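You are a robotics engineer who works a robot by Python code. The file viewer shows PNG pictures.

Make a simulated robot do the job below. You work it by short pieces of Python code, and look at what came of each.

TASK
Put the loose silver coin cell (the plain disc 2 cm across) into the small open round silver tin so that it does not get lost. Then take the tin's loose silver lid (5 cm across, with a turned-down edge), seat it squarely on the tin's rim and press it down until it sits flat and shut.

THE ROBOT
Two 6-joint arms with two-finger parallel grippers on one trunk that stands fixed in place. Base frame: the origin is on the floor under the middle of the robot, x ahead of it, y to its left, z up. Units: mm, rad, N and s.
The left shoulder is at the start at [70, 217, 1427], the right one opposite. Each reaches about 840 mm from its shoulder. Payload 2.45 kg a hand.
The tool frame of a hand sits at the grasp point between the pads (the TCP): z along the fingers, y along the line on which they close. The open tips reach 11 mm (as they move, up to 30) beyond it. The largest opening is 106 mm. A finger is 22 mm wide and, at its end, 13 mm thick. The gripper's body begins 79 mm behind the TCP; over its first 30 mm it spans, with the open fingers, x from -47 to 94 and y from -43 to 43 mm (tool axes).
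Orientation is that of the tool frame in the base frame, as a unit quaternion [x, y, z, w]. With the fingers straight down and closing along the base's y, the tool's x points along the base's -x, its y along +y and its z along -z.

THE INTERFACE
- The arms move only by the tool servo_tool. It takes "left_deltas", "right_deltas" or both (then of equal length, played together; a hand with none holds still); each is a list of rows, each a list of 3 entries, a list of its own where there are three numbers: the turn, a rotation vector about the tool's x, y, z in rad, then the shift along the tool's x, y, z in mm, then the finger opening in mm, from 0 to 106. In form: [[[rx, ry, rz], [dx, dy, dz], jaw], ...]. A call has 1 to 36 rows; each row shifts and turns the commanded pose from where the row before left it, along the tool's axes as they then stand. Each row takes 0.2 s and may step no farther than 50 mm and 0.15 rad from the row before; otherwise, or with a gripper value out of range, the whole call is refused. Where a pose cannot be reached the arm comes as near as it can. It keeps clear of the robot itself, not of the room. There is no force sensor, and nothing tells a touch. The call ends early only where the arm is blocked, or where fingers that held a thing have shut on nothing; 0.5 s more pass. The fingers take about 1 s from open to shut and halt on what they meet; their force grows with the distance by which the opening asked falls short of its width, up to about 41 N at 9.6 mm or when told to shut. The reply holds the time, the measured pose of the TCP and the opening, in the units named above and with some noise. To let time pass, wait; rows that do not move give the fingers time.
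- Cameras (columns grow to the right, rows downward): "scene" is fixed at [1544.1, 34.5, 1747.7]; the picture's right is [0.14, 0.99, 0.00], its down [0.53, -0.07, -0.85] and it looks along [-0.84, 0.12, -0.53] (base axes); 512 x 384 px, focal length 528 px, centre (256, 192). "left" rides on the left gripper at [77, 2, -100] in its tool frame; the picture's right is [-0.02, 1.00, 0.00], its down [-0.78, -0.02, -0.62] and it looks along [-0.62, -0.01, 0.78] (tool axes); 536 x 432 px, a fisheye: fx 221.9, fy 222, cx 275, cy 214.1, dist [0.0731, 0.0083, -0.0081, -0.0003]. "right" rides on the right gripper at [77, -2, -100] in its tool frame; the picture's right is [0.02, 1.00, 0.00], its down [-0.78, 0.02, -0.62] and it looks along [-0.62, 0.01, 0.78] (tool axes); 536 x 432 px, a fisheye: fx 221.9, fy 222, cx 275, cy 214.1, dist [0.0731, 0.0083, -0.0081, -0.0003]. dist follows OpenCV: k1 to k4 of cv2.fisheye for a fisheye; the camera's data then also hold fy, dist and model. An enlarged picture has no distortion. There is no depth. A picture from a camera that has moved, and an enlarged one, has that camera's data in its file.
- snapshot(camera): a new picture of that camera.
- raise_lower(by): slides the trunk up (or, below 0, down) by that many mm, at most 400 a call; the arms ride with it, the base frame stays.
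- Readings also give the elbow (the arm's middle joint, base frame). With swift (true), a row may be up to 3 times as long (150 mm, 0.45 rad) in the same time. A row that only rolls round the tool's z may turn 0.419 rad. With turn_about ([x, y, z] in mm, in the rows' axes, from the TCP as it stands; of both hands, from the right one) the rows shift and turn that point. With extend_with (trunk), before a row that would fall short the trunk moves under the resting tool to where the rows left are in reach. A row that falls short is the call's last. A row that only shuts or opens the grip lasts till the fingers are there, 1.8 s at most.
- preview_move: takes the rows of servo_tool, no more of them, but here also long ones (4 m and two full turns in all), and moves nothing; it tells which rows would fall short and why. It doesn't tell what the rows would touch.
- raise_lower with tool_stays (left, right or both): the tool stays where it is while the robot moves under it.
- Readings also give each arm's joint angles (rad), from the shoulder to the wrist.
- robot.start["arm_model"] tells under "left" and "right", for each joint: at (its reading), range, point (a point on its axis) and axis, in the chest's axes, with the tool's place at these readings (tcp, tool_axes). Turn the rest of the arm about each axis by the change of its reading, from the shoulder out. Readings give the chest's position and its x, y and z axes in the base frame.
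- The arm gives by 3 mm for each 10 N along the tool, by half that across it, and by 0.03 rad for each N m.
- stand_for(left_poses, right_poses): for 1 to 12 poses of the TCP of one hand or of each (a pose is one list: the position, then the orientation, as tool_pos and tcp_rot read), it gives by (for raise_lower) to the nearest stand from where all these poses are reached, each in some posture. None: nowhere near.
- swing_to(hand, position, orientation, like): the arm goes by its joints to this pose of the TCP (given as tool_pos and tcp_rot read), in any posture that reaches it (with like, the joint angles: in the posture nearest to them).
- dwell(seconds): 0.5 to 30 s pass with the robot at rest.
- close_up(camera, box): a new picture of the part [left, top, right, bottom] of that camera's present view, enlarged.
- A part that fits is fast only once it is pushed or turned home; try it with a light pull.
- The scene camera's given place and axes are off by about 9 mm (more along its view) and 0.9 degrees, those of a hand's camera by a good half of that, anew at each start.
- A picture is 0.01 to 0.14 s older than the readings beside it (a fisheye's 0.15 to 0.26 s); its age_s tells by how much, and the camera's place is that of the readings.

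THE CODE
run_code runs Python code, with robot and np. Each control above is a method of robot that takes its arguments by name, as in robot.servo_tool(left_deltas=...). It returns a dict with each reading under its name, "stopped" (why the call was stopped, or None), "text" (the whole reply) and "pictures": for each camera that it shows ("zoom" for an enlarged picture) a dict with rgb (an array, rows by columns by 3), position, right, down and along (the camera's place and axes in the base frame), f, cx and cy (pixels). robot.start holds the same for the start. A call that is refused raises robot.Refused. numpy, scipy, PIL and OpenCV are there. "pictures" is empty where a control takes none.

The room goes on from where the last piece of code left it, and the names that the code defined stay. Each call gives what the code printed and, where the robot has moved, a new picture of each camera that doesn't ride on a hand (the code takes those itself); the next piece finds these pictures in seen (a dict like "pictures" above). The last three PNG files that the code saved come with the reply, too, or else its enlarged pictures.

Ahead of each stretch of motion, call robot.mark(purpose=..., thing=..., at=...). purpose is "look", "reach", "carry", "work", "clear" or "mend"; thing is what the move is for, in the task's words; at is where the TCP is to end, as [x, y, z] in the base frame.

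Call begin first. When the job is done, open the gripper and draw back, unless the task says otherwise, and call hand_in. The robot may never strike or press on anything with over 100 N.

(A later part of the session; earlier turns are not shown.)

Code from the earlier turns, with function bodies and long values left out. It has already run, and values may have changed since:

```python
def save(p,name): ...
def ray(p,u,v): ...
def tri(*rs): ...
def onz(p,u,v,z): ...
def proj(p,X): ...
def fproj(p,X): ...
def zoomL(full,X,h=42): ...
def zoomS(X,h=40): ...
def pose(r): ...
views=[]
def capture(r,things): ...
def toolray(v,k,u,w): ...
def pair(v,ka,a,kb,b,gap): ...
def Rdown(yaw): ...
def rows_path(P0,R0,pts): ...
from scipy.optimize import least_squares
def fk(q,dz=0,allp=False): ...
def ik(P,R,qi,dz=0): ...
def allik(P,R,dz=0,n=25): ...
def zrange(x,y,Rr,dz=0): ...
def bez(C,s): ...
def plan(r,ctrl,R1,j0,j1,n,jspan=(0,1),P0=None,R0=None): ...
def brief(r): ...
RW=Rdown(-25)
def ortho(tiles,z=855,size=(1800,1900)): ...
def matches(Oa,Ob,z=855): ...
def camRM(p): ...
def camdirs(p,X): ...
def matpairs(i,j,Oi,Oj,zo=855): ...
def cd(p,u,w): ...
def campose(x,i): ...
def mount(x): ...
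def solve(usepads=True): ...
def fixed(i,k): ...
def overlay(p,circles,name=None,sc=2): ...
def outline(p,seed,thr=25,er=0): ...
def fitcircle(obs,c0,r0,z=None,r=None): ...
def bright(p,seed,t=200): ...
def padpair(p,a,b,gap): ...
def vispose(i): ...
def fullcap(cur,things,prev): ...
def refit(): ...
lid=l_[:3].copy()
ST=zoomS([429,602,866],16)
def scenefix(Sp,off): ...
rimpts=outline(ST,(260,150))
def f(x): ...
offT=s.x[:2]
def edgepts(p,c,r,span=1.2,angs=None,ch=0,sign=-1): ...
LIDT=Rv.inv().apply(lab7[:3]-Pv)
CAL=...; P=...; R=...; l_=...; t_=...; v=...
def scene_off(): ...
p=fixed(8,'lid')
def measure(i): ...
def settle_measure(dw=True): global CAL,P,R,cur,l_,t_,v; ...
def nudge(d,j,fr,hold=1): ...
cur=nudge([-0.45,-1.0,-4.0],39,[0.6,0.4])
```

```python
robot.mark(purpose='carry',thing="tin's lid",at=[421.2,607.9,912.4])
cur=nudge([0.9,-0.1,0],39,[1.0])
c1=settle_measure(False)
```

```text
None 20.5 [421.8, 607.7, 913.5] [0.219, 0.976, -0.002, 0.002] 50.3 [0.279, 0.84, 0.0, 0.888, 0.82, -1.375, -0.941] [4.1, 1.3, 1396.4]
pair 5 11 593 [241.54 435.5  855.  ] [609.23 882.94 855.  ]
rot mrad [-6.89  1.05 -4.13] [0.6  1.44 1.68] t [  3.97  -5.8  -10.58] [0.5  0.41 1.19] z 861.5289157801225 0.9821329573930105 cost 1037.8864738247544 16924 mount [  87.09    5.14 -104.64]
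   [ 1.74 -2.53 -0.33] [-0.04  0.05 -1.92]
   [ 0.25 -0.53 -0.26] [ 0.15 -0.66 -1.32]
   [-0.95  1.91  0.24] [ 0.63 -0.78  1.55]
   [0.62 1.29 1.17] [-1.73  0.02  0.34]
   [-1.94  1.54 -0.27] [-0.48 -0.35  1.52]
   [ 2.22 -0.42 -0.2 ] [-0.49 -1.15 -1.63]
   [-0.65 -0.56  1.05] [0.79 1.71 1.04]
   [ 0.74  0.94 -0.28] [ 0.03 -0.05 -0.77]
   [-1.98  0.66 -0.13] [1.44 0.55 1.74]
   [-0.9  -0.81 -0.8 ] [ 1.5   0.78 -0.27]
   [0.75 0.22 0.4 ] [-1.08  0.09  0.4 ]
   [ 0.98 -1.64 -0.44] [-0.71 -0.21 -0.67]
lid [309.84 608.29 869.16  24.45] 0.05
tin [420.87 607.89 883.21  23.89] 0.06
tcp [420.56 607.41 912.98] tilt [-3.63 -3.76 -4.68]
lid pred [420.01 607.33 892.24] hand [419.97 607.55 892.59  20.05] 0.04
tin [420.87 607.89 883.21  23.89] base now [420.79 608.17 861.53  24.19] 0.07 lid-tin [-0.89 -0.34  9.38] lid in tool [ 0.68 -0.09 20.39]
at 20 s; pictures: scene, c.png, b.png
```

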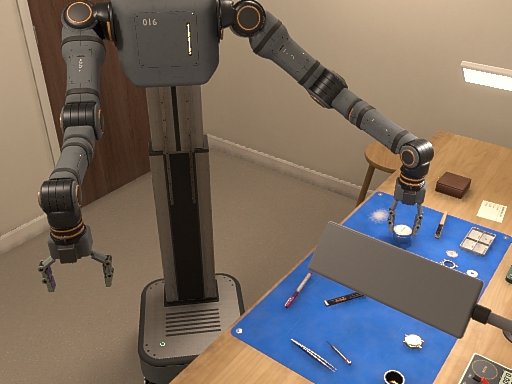

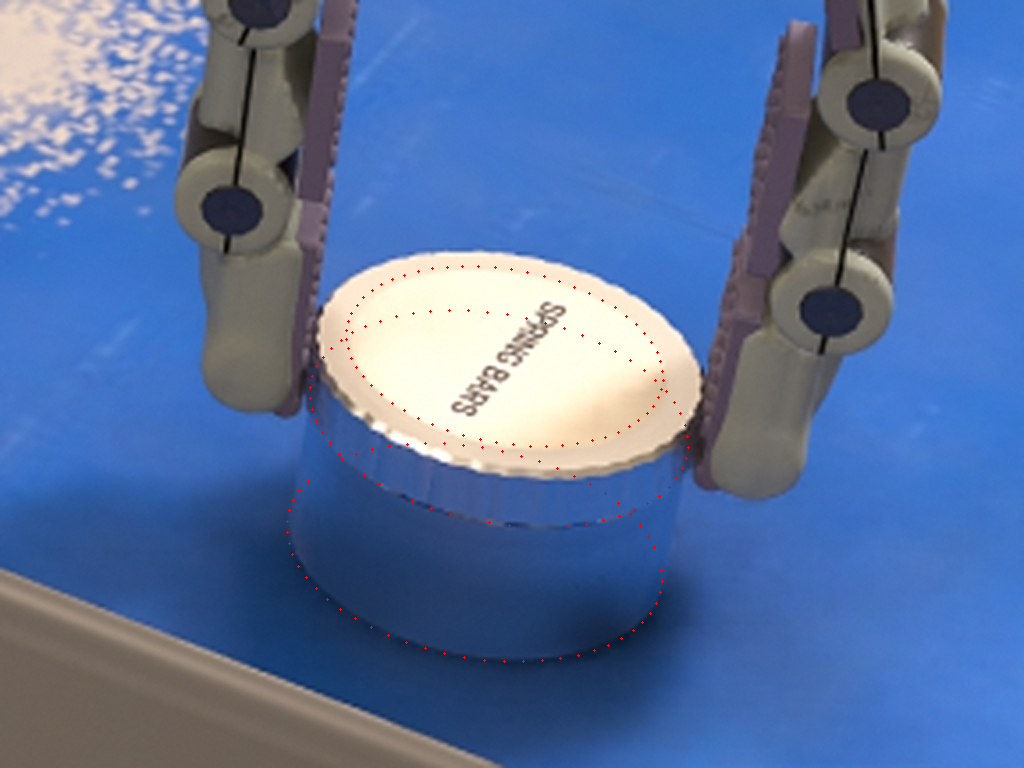

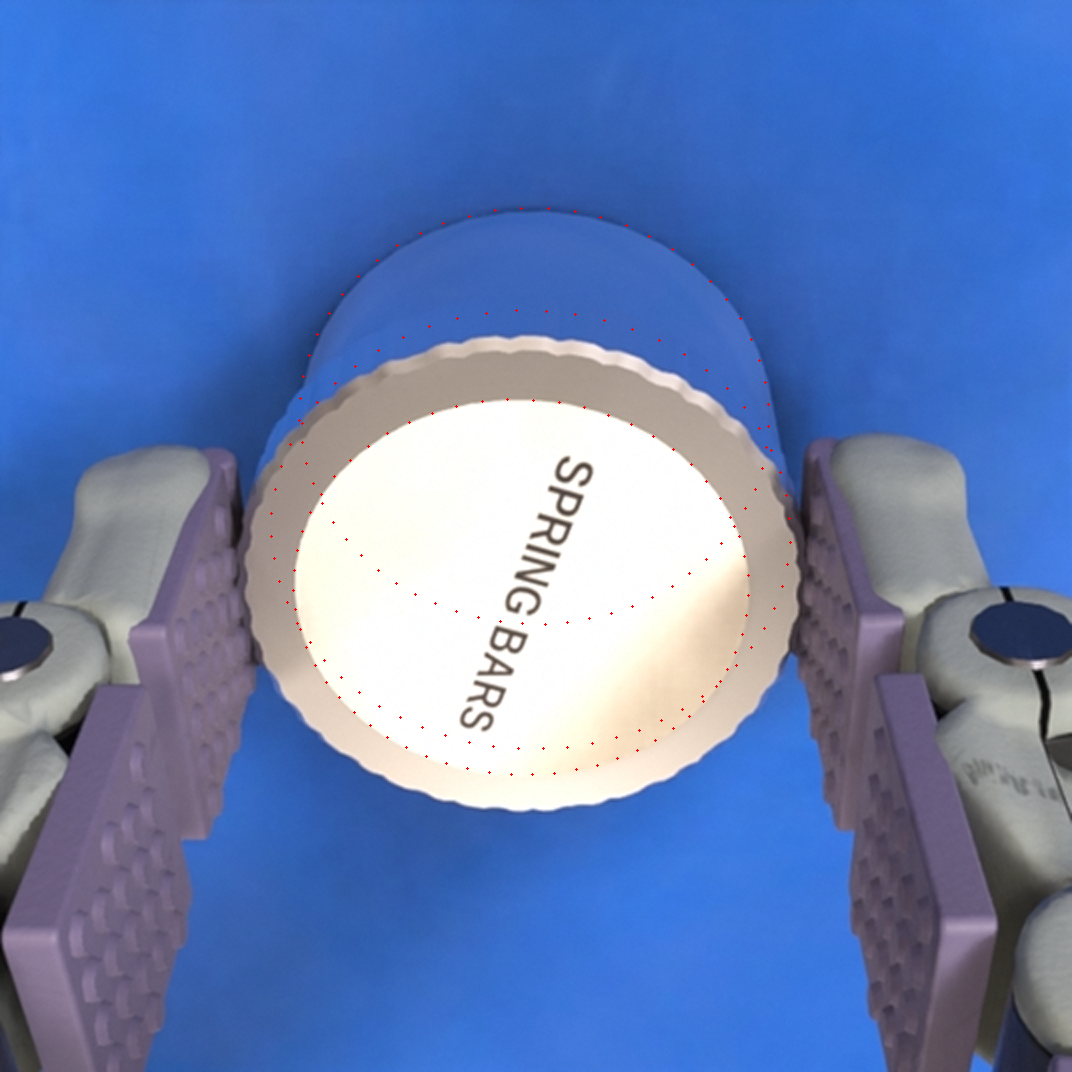

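```python
robot.mark(purpose='work',thing="tin's lid",at=[421.2,607.9,907.5])
cur=nudge([0.1,0,-5.0],39,[0.25,0.25,0.25,0.25],hold=2)
c1=settle_measure(False)
```

```text
None 21.7 [421.9, 607.5, 911.7] [0.219, 0.976, 0.002, 0.001] 50.3 [0.29, 0.831, 0.0, 0.873, 0.806, -1.367, -0.948] [3.3, 1.4, 1397.0]
pair 5 12 616 [243.23 435.5  855.  ] [623.65 873.33 855.  ]
rot mrad [-6.84  1.09 -4.1 ] [0.58 1.41 1.65] t [  4.    -5.83 -10.43] [0.5  0.41 1.19] z 861.5552707042232 0.9801152342932485 cost 1124.6539337496893 18162 mount [  87.01    5.16 -104.53]
   [ 1.69 -2.57 -0.39] [-0.04  0.12 -1.94]
   [ 0.18 -0.55 -0.32] [ 0.18 -0.69 -1.27]
   [-1.02  1.89  0.18] [ 0.66 -0.82  1.63]
   [0.55 1.27 1.11] [-1.7  -0.02  0.43]
   [-2.01  1.52 -0.33] [-0.51 -0.35  1.59]
   [ 2.16 -0.44 -0.26] [-0.52 -1.15 -1.56]
   [-0.72 -0.58  0.99] [0.83 1.72 1.13]
   [ 0.67  0.91 -0.34] [ 0.07 -0.04 -0.69]
   [-2.05  0.64 -0.19] [1.41 0.55 1.81]
   [-0.96 -0.82 -0.86] [ 1.48  0.77 -0.2 ]
   [0.68 0.21 0.34] [-1.1   0.09  0.47]
   [ 0.91 -1.65 -0.5 ] [-0.73 -0.21 -0.6 ]
   [0.79 0.16 0.73] [-0.03  0.04 -0.81]
lid [309.92 608.31 869.18  24.43] 0.05
tin [420.88 607.9  883.23  23.88] 0.06
tcp [421.92 607.23 911.43] tilt [ 1.64 -3.92 -5.73]
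lid pred [421.38 607.26 890.69] hand [421.59 607.3  890.53  20.05] 0.03
tin [420.88 607.9  883.23  23.88] base now [420.79 608.27 861.56  24.18] 0.08 lid-tin [ 0.71 -0.6   7.3 ] lid in tool [ 0.39 -0.15 20.91]
at 22 s; pictures: scene, c.png, b.png
```

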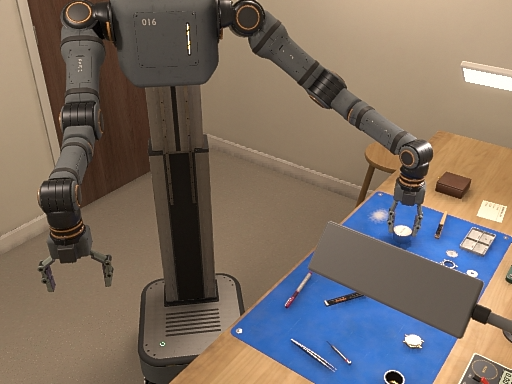

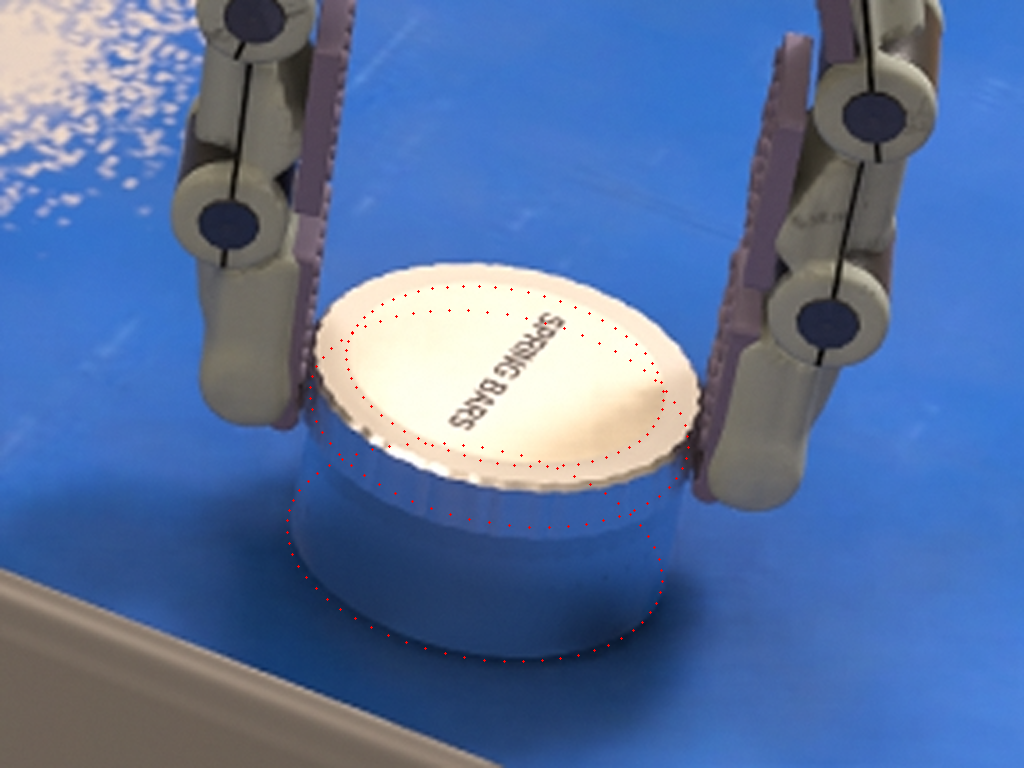

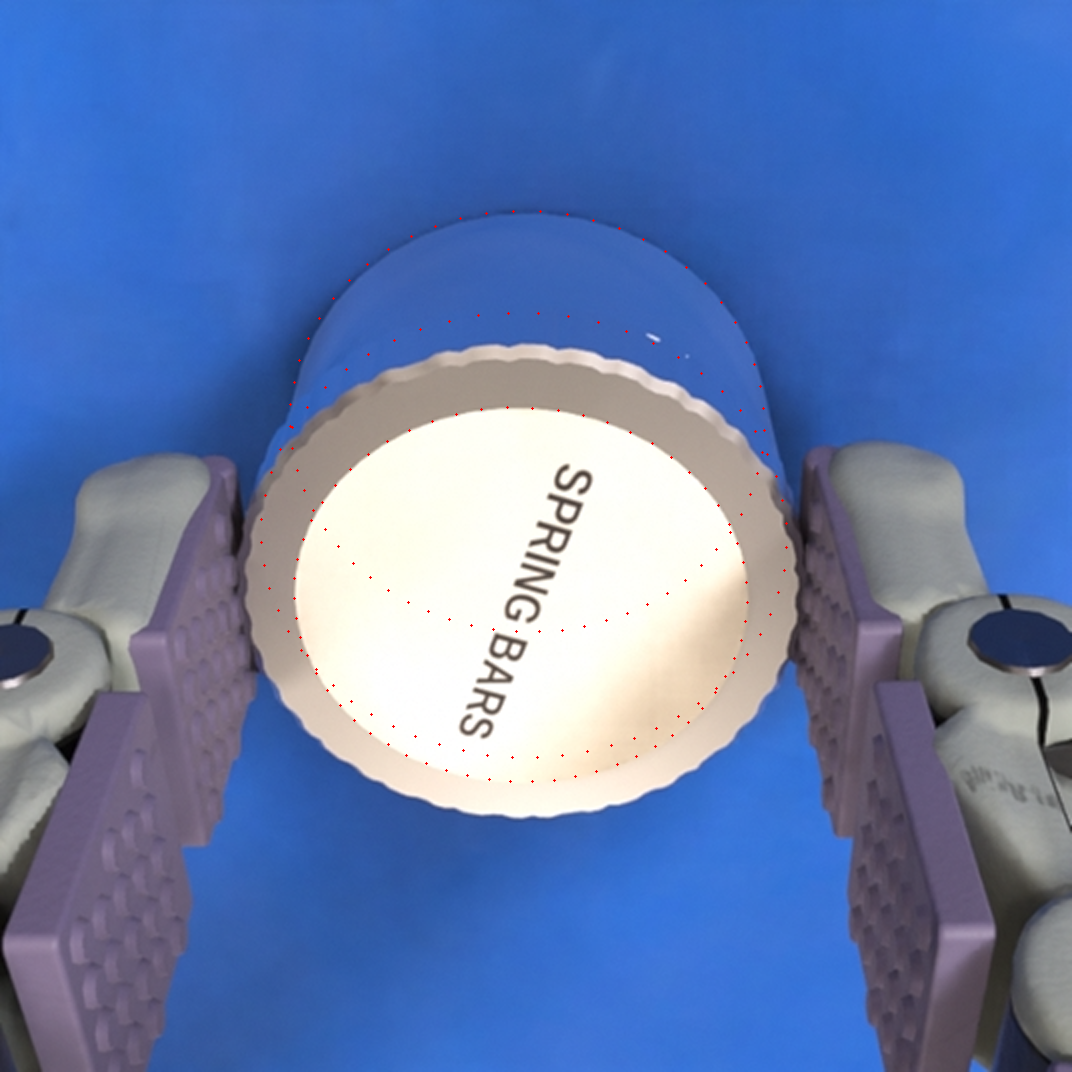

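```python
def fit3d(obs,c0,r=20.05):
    def f(x):
        n=np.array([x[3],x[4],1]);n/=np.linalg.norm(n);out=[]
        for p,pts in obs:
            for u,w in pts:
                o,d=ray(p,u,w);X=o+d*((x[:3]-o)@n)/(d@n);out.append(np.linalg.norm(X-x[:3])-(r if r else x[5]))
        return out
    s=least_squares(f,np.r_[c0,0,0,20],loss='soft_l1',f_scale=0.08)
    return s.x[:3],np.degrees(s.x[3:5]),s.x[5],round(float(np.median(np.abs(s.fun))),3)
def tilt(i):
    v=views[i];Pv,Rv=vispose(i);c=Pv+Rv.apply(LIDT);p=fixed(i,'lid');Sx=scenefix(v['S'],scene_off())
    hp=edgepts(p,c,20.05,span=2.5,sign=-1)
    a=fit3d([(p,hp)],c)
    sp=edgepts(Sx,a[0],20.05,span=1.6,sign=-1,ch=1)
    b=fit3d([(p,hp),(Sx,sp)],a[0],None)
    print(i,'hand',a[0]-t_[:3],a[1],a[3],'| both',b[0]-t_[:3],b[1],round(b[2],2),b[3])
for i in (9,10,11,12): tilt(i)
z=zoomL(v['full'],[t_[0]-20,t_[1]+11,880],38);save(z,'a.png')
```

```text
9 hand [ 0.55  0.98 13.18] [-0.22  0.34] 0.027 | both [ 0.24  1.02 13.61] [-0.11 -0.07] 20.02 0.088
10 hand [-0.91  0.13  8.41] [-0.23  0.35] 0.028 | both [-1.32  0.15  8.95] [ 0.04 -0.04] 20.04 0.138
11 hand [-0.75 -0.39  9.18] [-0.03  0.44] 0.032 | both [-0.72 -0.33  9.16] [-0.23 -0.06] 20.03 0.136
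12 hand [ 0.72 -0.59  7.34] [-0.05  0.05] 0.033 | both [ 0.42 -0.43  7.82] [ 0.05 -0.38] 19.99 0.054
at 22 s; pictures: a.png
```

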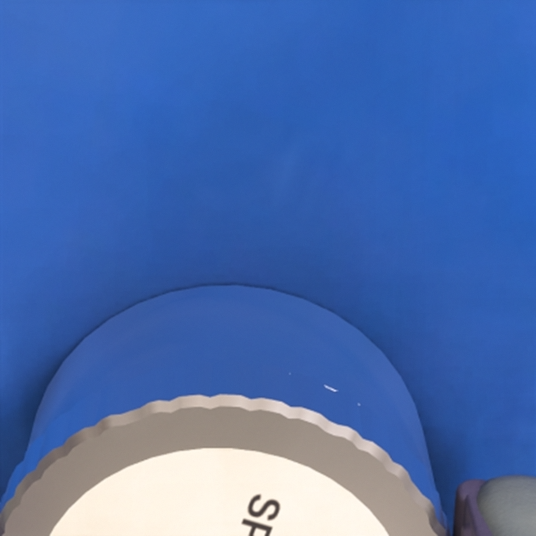

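```python
robot.mark(purpose='work',thing="tin's lid",at=[421.3,607.9,910])
cur=nudge([-0.55,0.7,1.8],39,[0.5,0.5],hold=2)
import io,contextlib
def quiet():
    with contextlib.redirect_stdout(io.StringIO()) as b: c=settle_measure(False)
    print('\n'.join(b.getvalue().splitlines()[-3:]));tilt(len(views)-1);return c
c1=quiet()
```

```text
None 22.6 [422.0, 607.7, 911.7] [0.22, 0.976, 0.002, 0.001] 50.3 [0.29, 0.833, 0.0, 0.873, 0.808, -1.368, -0.949] [3.5, 1.6, 1396.9]
tcp [422.03 607.56 911.33] tilt [ 1.1  -3.77 -5.67]
lid pred [421.49 607.57 890.59] hand [421.99 607.46 889.99  20.05] 0.05
tin [420.89 607.9  883.25  23.86] base now [420.9  608.47 861.59  24.16] 0.05 lid-tin [ 1.1  -0.45  6.75] lid in tool [ 0.06 -0.17 21.34]
13 hand [ 0.94 -0.34  7.08] [ 0.37 -0.09] 0.029 | both [ 0.52 -0.14  7.75] [ 0.23 -0.52] 19.95 0.054
at 23 s; pictures: scene, c.png, b.png
```

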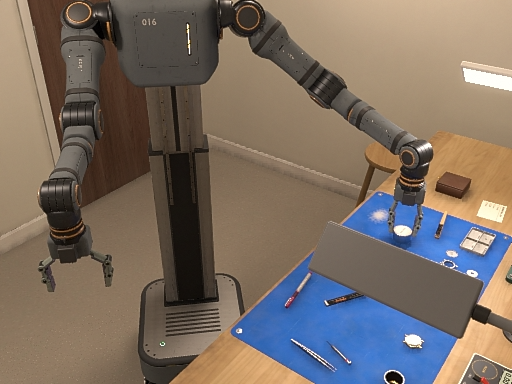

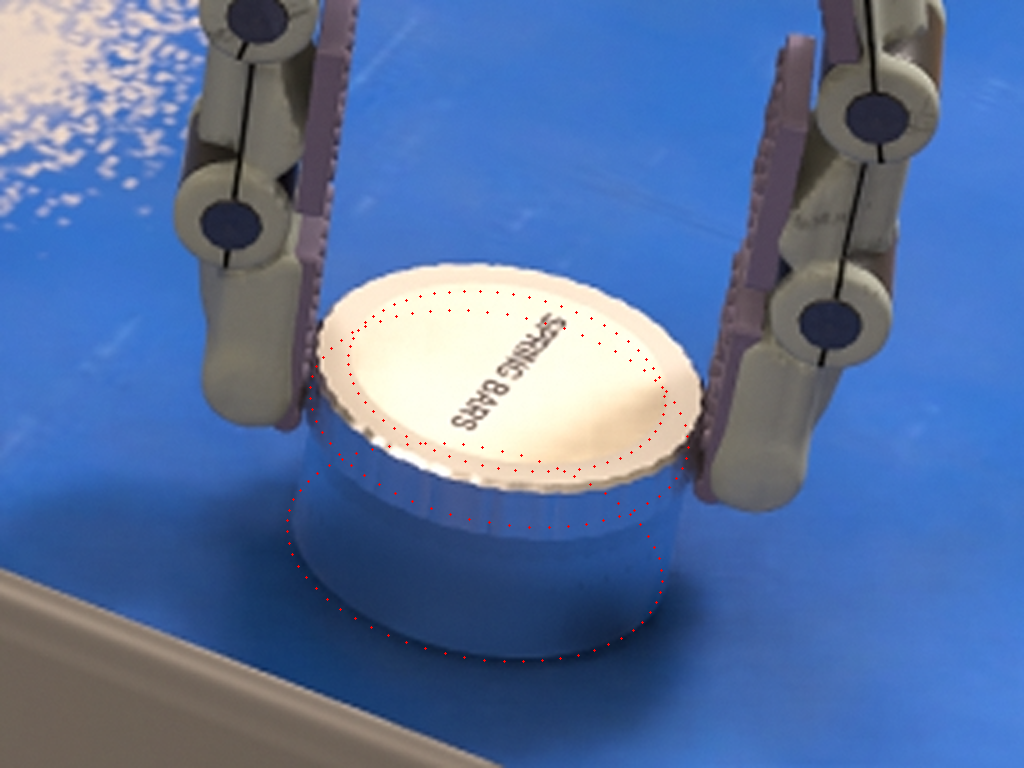

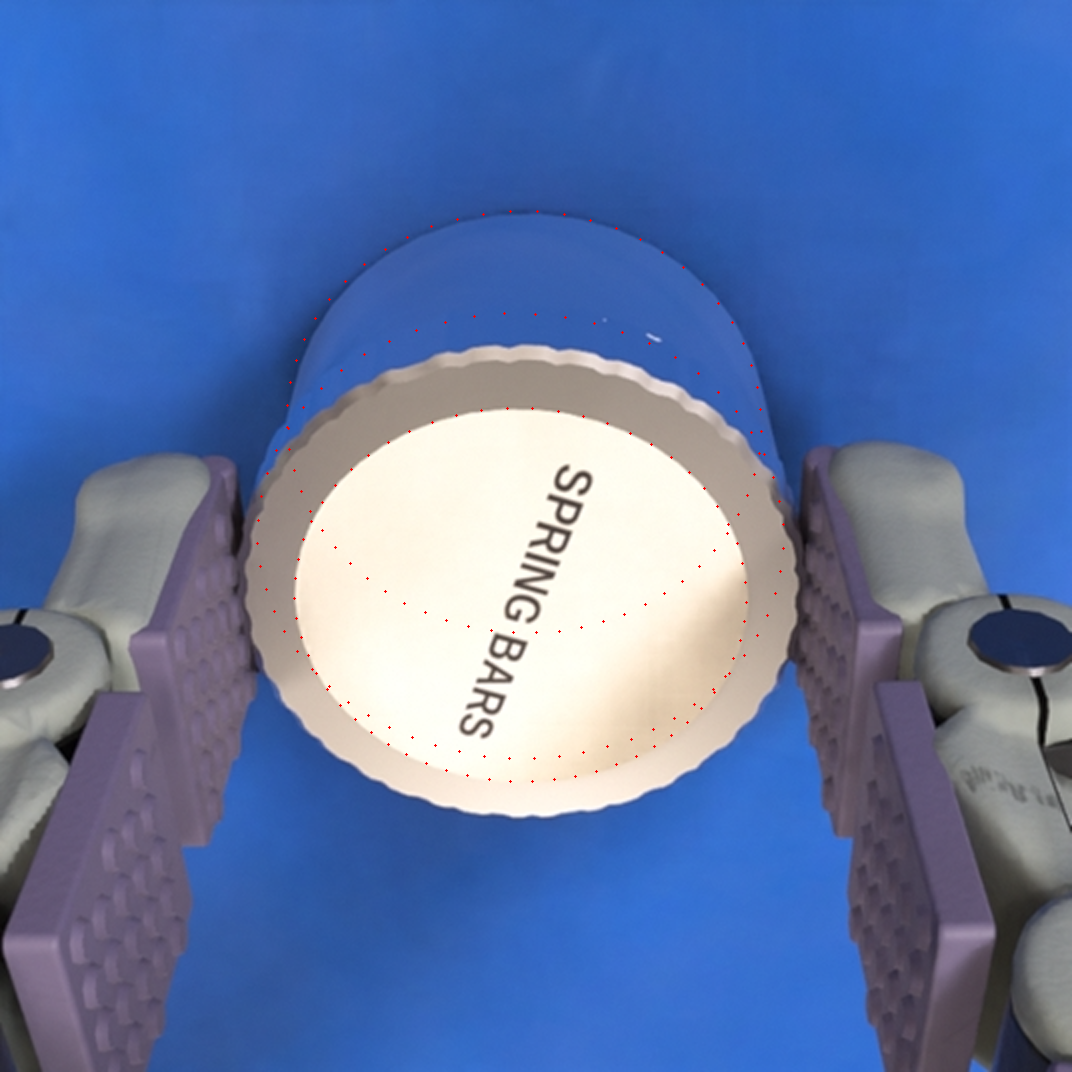

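```python
robot.mark(purpose='mend',thing="tin's lid",at=[421.4,608.2,912])
cur=nudge([0,0,2.7],39,[0.3,0.4,0.3],hold=3)
c1=quiet()
```

```text
None 23.9 [420.8, 606.4, 911.3] [0.22, 0.976, -0.002, 0.002] 50.3 [0.278, 0.838, 0.0, 0.888, 0.82, -1.372, -0.941] [4.1, 2.2, 1397.9]
tcp [421.   607.24 911.86] tilt [-3.06 -3.21 -5.35]
lid pred [420.44 607.17 891.12] hand [420.89 607.08 890.67  20.05] 0.06
tin [420.85 607.87 883.26  23.84] base now [420.12 607.88 861.62  24.14] 0.05 lid-tin [ 0.03 -0.79  7.42] lid in tool [ 0.12 -0.16 21.18]
14 hand [-0.06 -0.71  7.6 ] [0.51 0.34] 0.035 | both [-0.45 -0.5   8.25] [ 0.38 -0.18] 19.96 0.058
at 24 s; pictures: scene, c.png, b.png
```

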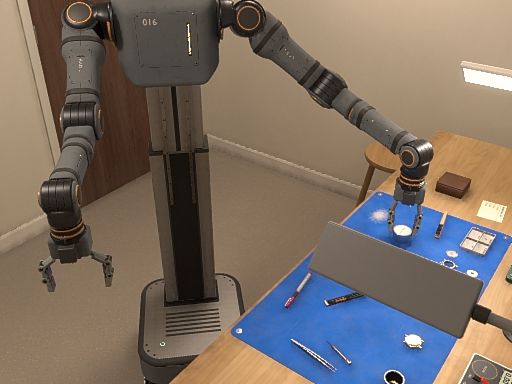

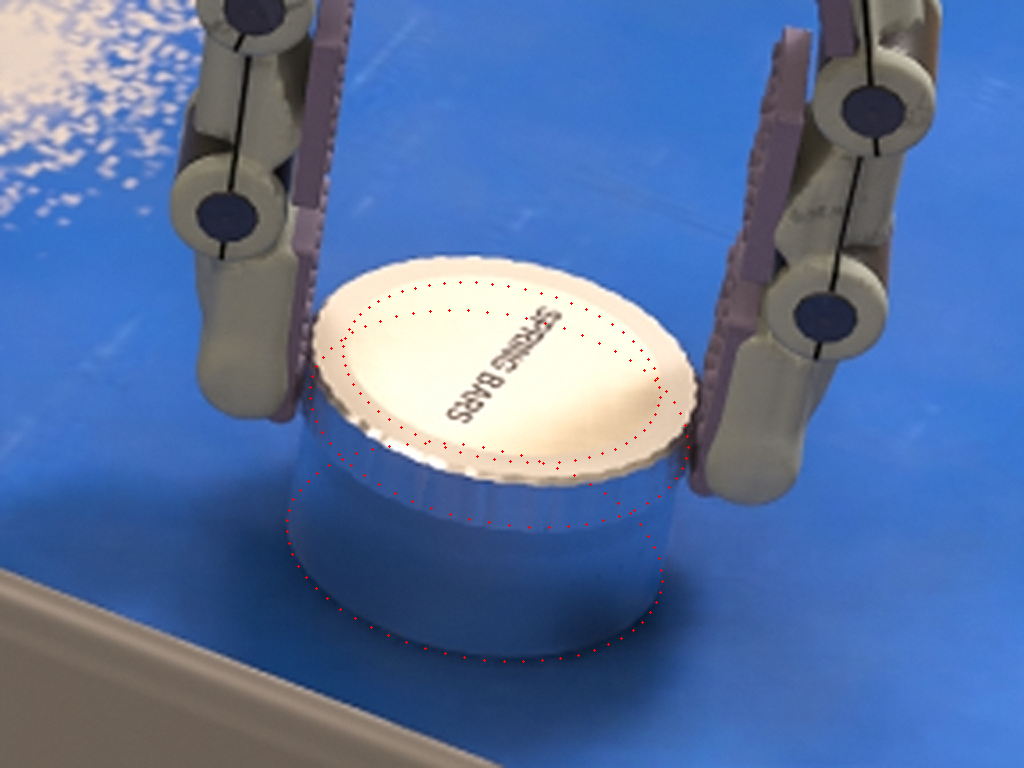

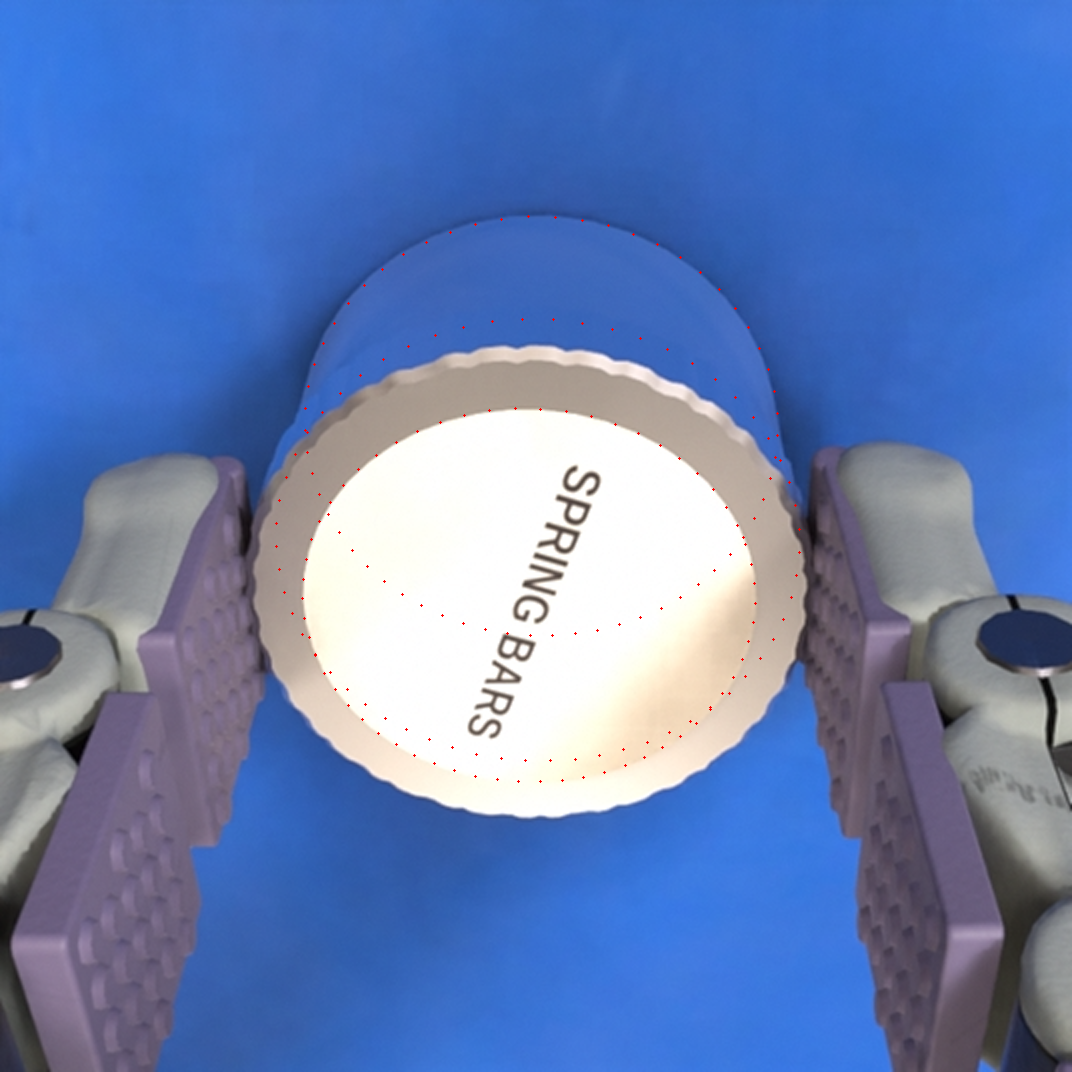

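```python
def avgL(X,h,n=4):
    ps=[zoomL(v['full'],X,h) for _ in range(n)];p=dict(ps[0]);p['rgb']=np.mean([q['rgb'] for q in ps],0).round().astype(np.uint8);return p
def enh(p,lo,hi):
    q=dict(p);g=p['rgb'].astype(float).mean(-1);g=np.clip((g-lo)/(hi-lo)*255,0,255).astype(np.uint8);q['rgb']=np.dstack([g]*3);return q
i=len(views)-1
v['hi']=avgL([t_[0]-3,t_[1]-2,880],46)
lc=t_[:3]+[-0.45,-0.5,8.25];tc=t_[:3]+[-0.65,-0.27,0]
p=enh(fixed(i,'hi'),70,150)
overlay(p,[(lc-[0,0,7.8],25.2),([*tc[:2],CAL[6]],23.9),([*tc[:2],CAL[6]+11],23.9)],'a.png',3)
ps=[zoomS([429,602,876],16) for _ in range(4)];Sa=dict(ps[0]);Sa['rgb']=np.mean([q['rgb'] for q in ps],0).astype(np.uint8)
overlay(enh(scenefix(Sa,scene_off()),30,160),[(lc-[0,0,7.8],25.2),([*tc[:2],CAL[6]],23.9),([*tc[:2],CAL[6]+11],23.9)],'b.png',3)
```

```text
at 24 s; pictures: a.png, b.png
```

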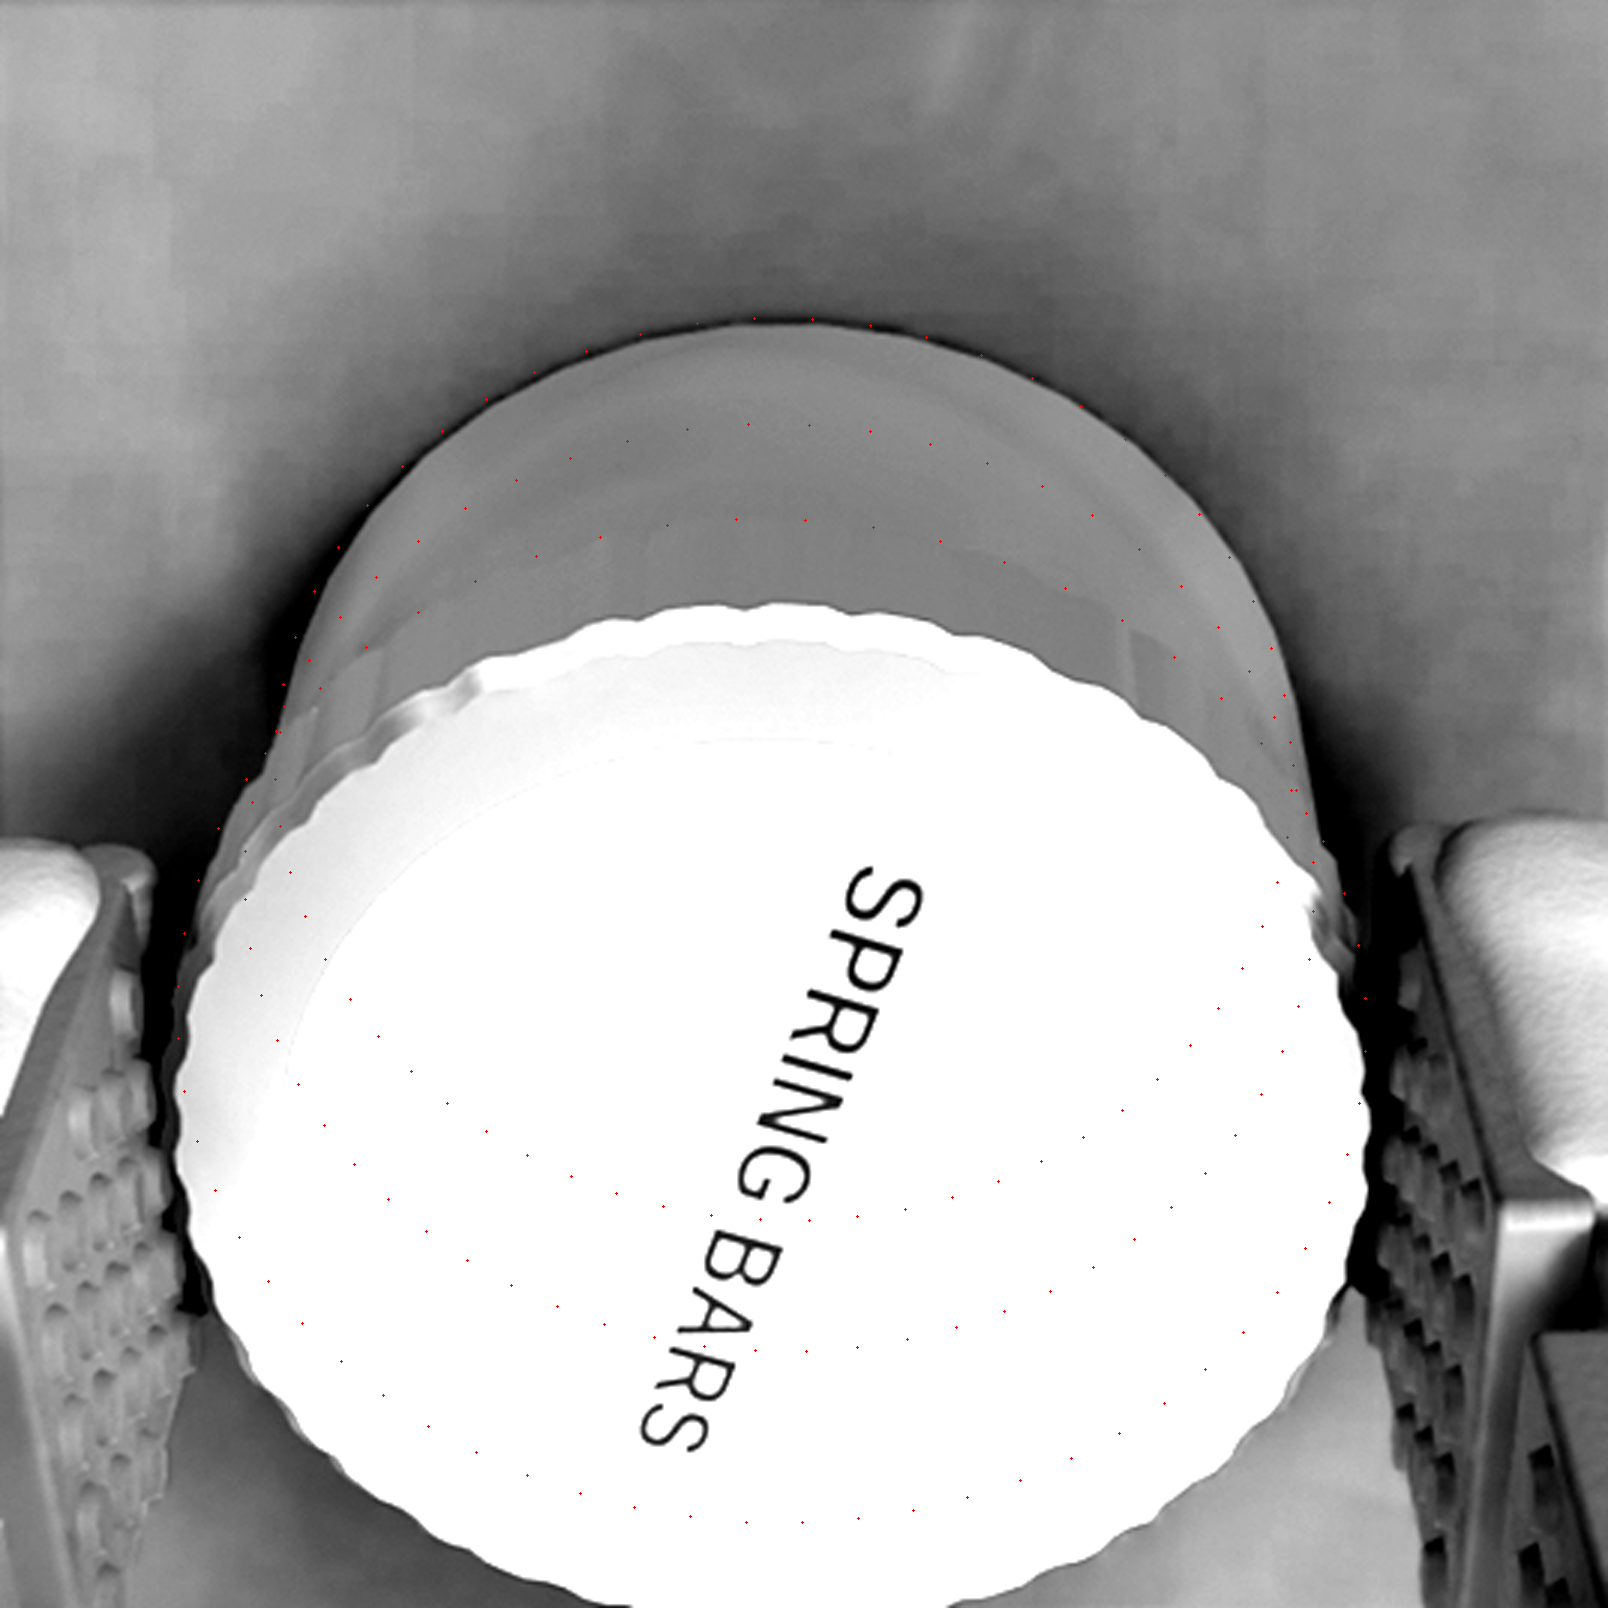

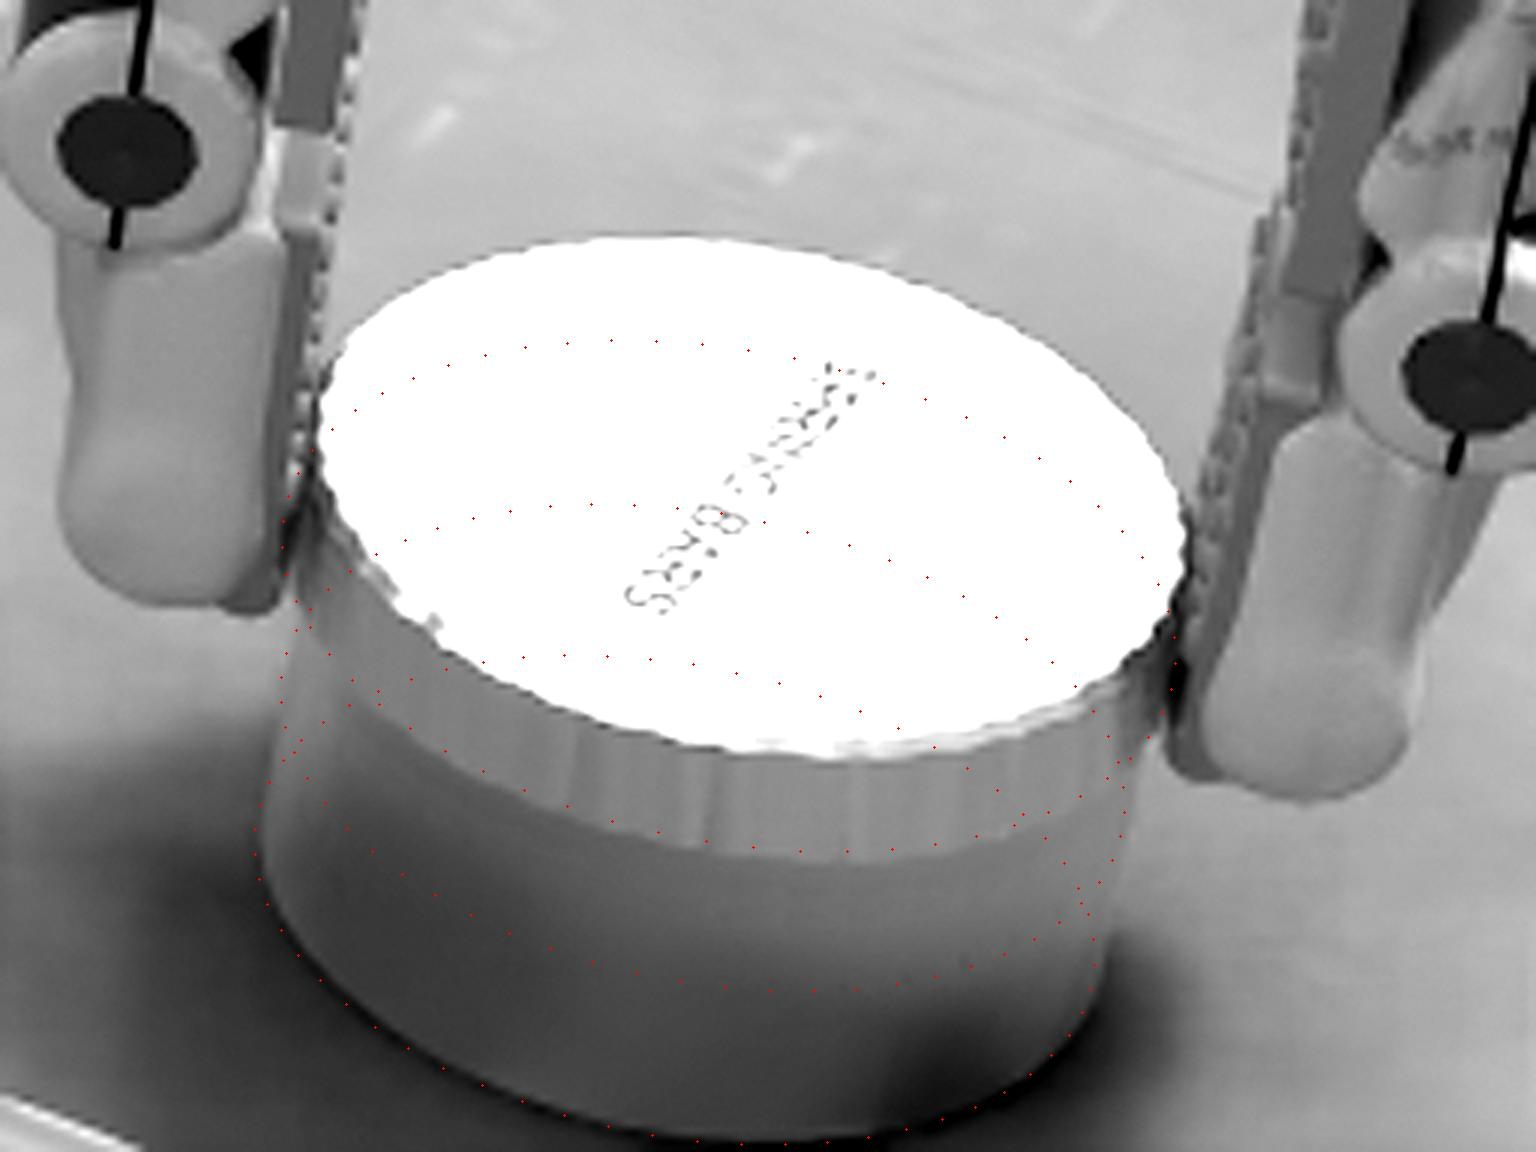

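```python
robot.mark(purpose='carry',thing="tin's lid",at=[420.9,607.9,911.9])
cur=nudge([-0.15,0.7,0],39,[0.3,0.4,0.3],hold=3)
c1=quiet()
def tinfit(i):
    v=views[i];p=fixed(i,'lid');q=dict(p);g=p['rgb'].astype(float).mean(-1);q['rgb']=np.dstack([g]*3)
    pts=edgepts(q,[t_[0]-0.3,t_[1],CAL[6]],23.9,span=1.3,angs=np.arange(80,232,3),sign=-1)
    x,e=fitcircle([(p,pts)],t_[:3],24,z=CAL[6]+0.3);print(i,'tin base',x[:2]-t_[:2],round(x[3],2),e)
for i in range(9,len(views)): tinfit(i)
```

```text
None 25.2 [421.2, 606.8, 911.5] [0.22, 0.976, -0.002, 0.002] 50.3 [0.279, 0.838, 0.0, 0.885, 0.82, -1.372, -0.942] [4.2, 2.2, 1397.9]
tcp [421.29 607.65 911.91] tilt [-3.1  -2.78 -5.37]
lid pred [420.72 607.58 891.17] hand [421.22 607.52 890.76  20.05] 0.04
tin [420.83 607.84 883.28  23.82] base now [420.11 607.91 861.66  24.12] 0.06 lid-tin [ 0.39 -0.32  7.47] lid in tool [ 0.08 -0.12 21.15]
15 hand [ 0.38 -0.29  7.53] [0.13 0.18] 0.03 | both [-0.13 -0.07  8.33] [ 0.2  -0.21] 19.95 0.065
9 tin base [0.28 0.03] 24.0 0.02
10 tin base [0.27 0.02] 23.99 0.02
11 tin base [0.32 0.06] 24.02 0.02
12 tin base [0.23 0.18] 23.93 0.02
13 tin base [0.26 0.35] 23.9 0.03
14 tin base [-0.34 -0.17] 24.0 0.02
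15 tin base [-0.37 -0.15] 23.99 0.02
at 25 s; pictures: scene, c.png, b.png
```

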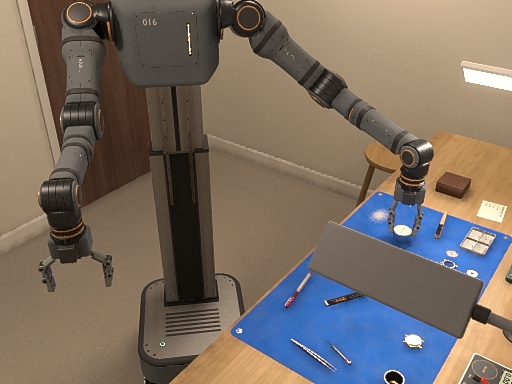

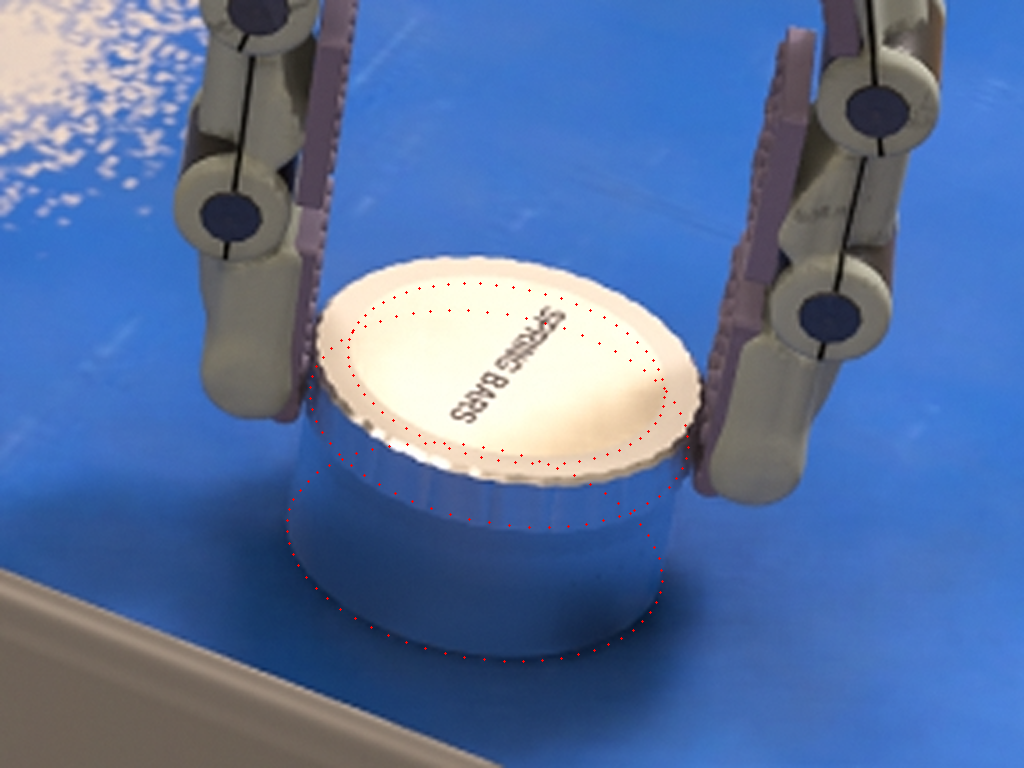

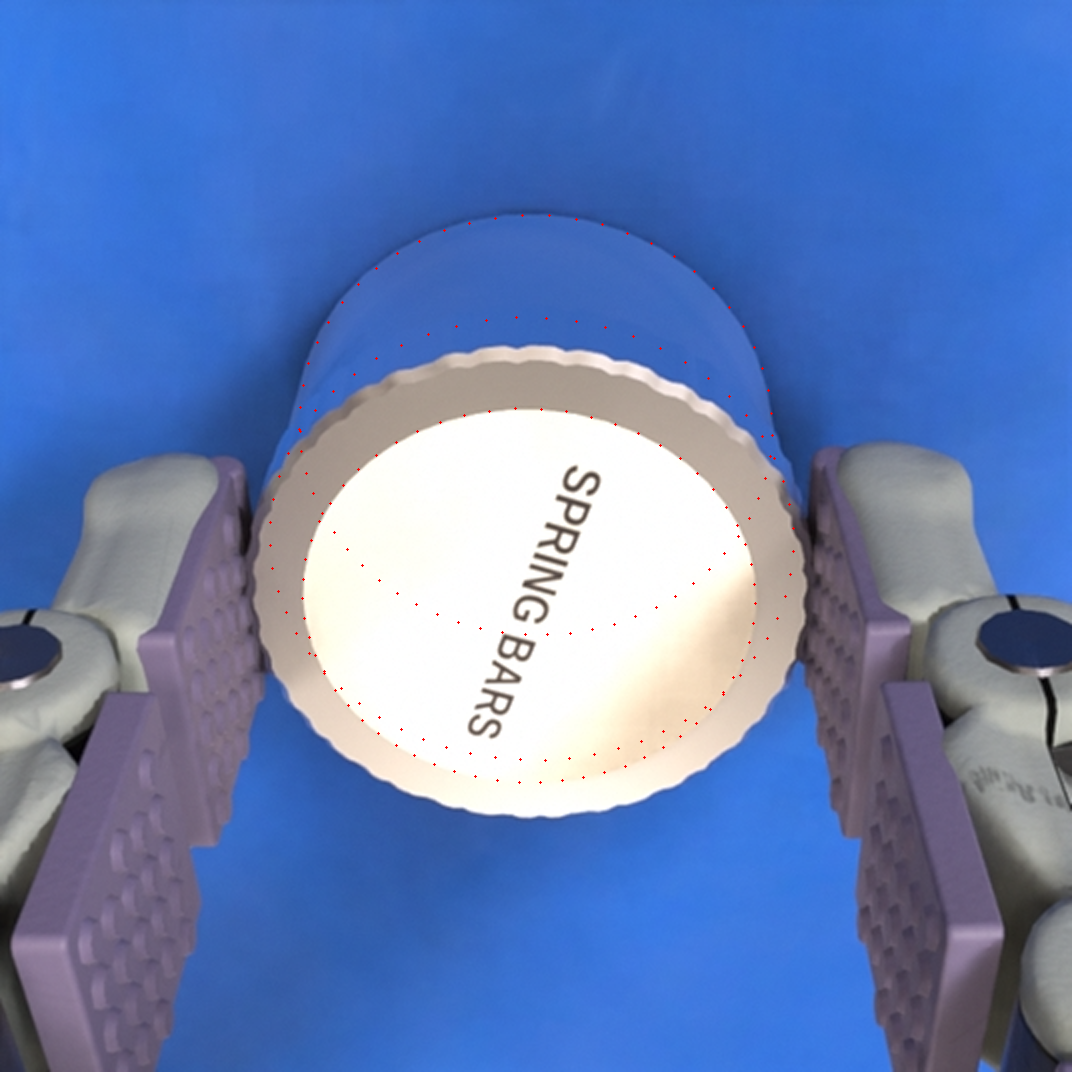

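```python
def steps(ds,j,hold=2):
    rows=[[[0,0,0],[float(x) for x in R.inv().apply(d)],j] for d in ds]+[[[0,0,0],[0,0,0],j]]*hold
    r=robot.servo_tool(left_deltas=rows);brief(r);return r
robot.mark(purpose='work',thing="tin's lid",at=[421,607.8,907.4])
cur=steps([[-0.4,0.15,-0.5],[0,0,-0.8],[0,0,-1.2],[0,0,-2.0]],39)
c1=quiet();tinfit(len(views)-1)
```

```text
None 26.5 [421.8, 608.7, 908.8] [0.22, 0.976, -0.002, 0.002] 50.3 [0.293, 0.829, 0.0, 0.859, 0.81, -1.361, -0.956] [4.2, 2.2, 1397.9]
tcp [421.29 608.94 908.16] tilt [-4.51 -3.16 -4.56]
lid pred [420.73 608.83 887.42] hand [421.38 608.69 886.81  20.05] 0.06
tin [420.92 607.79 883.26  23.81] base now [420.35 608.55 861.65  24.11] 0.03 lid-tin [0.46 0.9  3.55] lid in tool [-0.09 -0.13 21.35]
16 hand [0.35 1.   3.77] [0.55 0.35] 0.046 | both [-0.09  1.21  4.48] [ 0.31 -0.31] 19.95 0.062
16 tin base [-0.19  0.52] 24.01 0.03
at 27 s; pictures: scene, c.png, b.png
```

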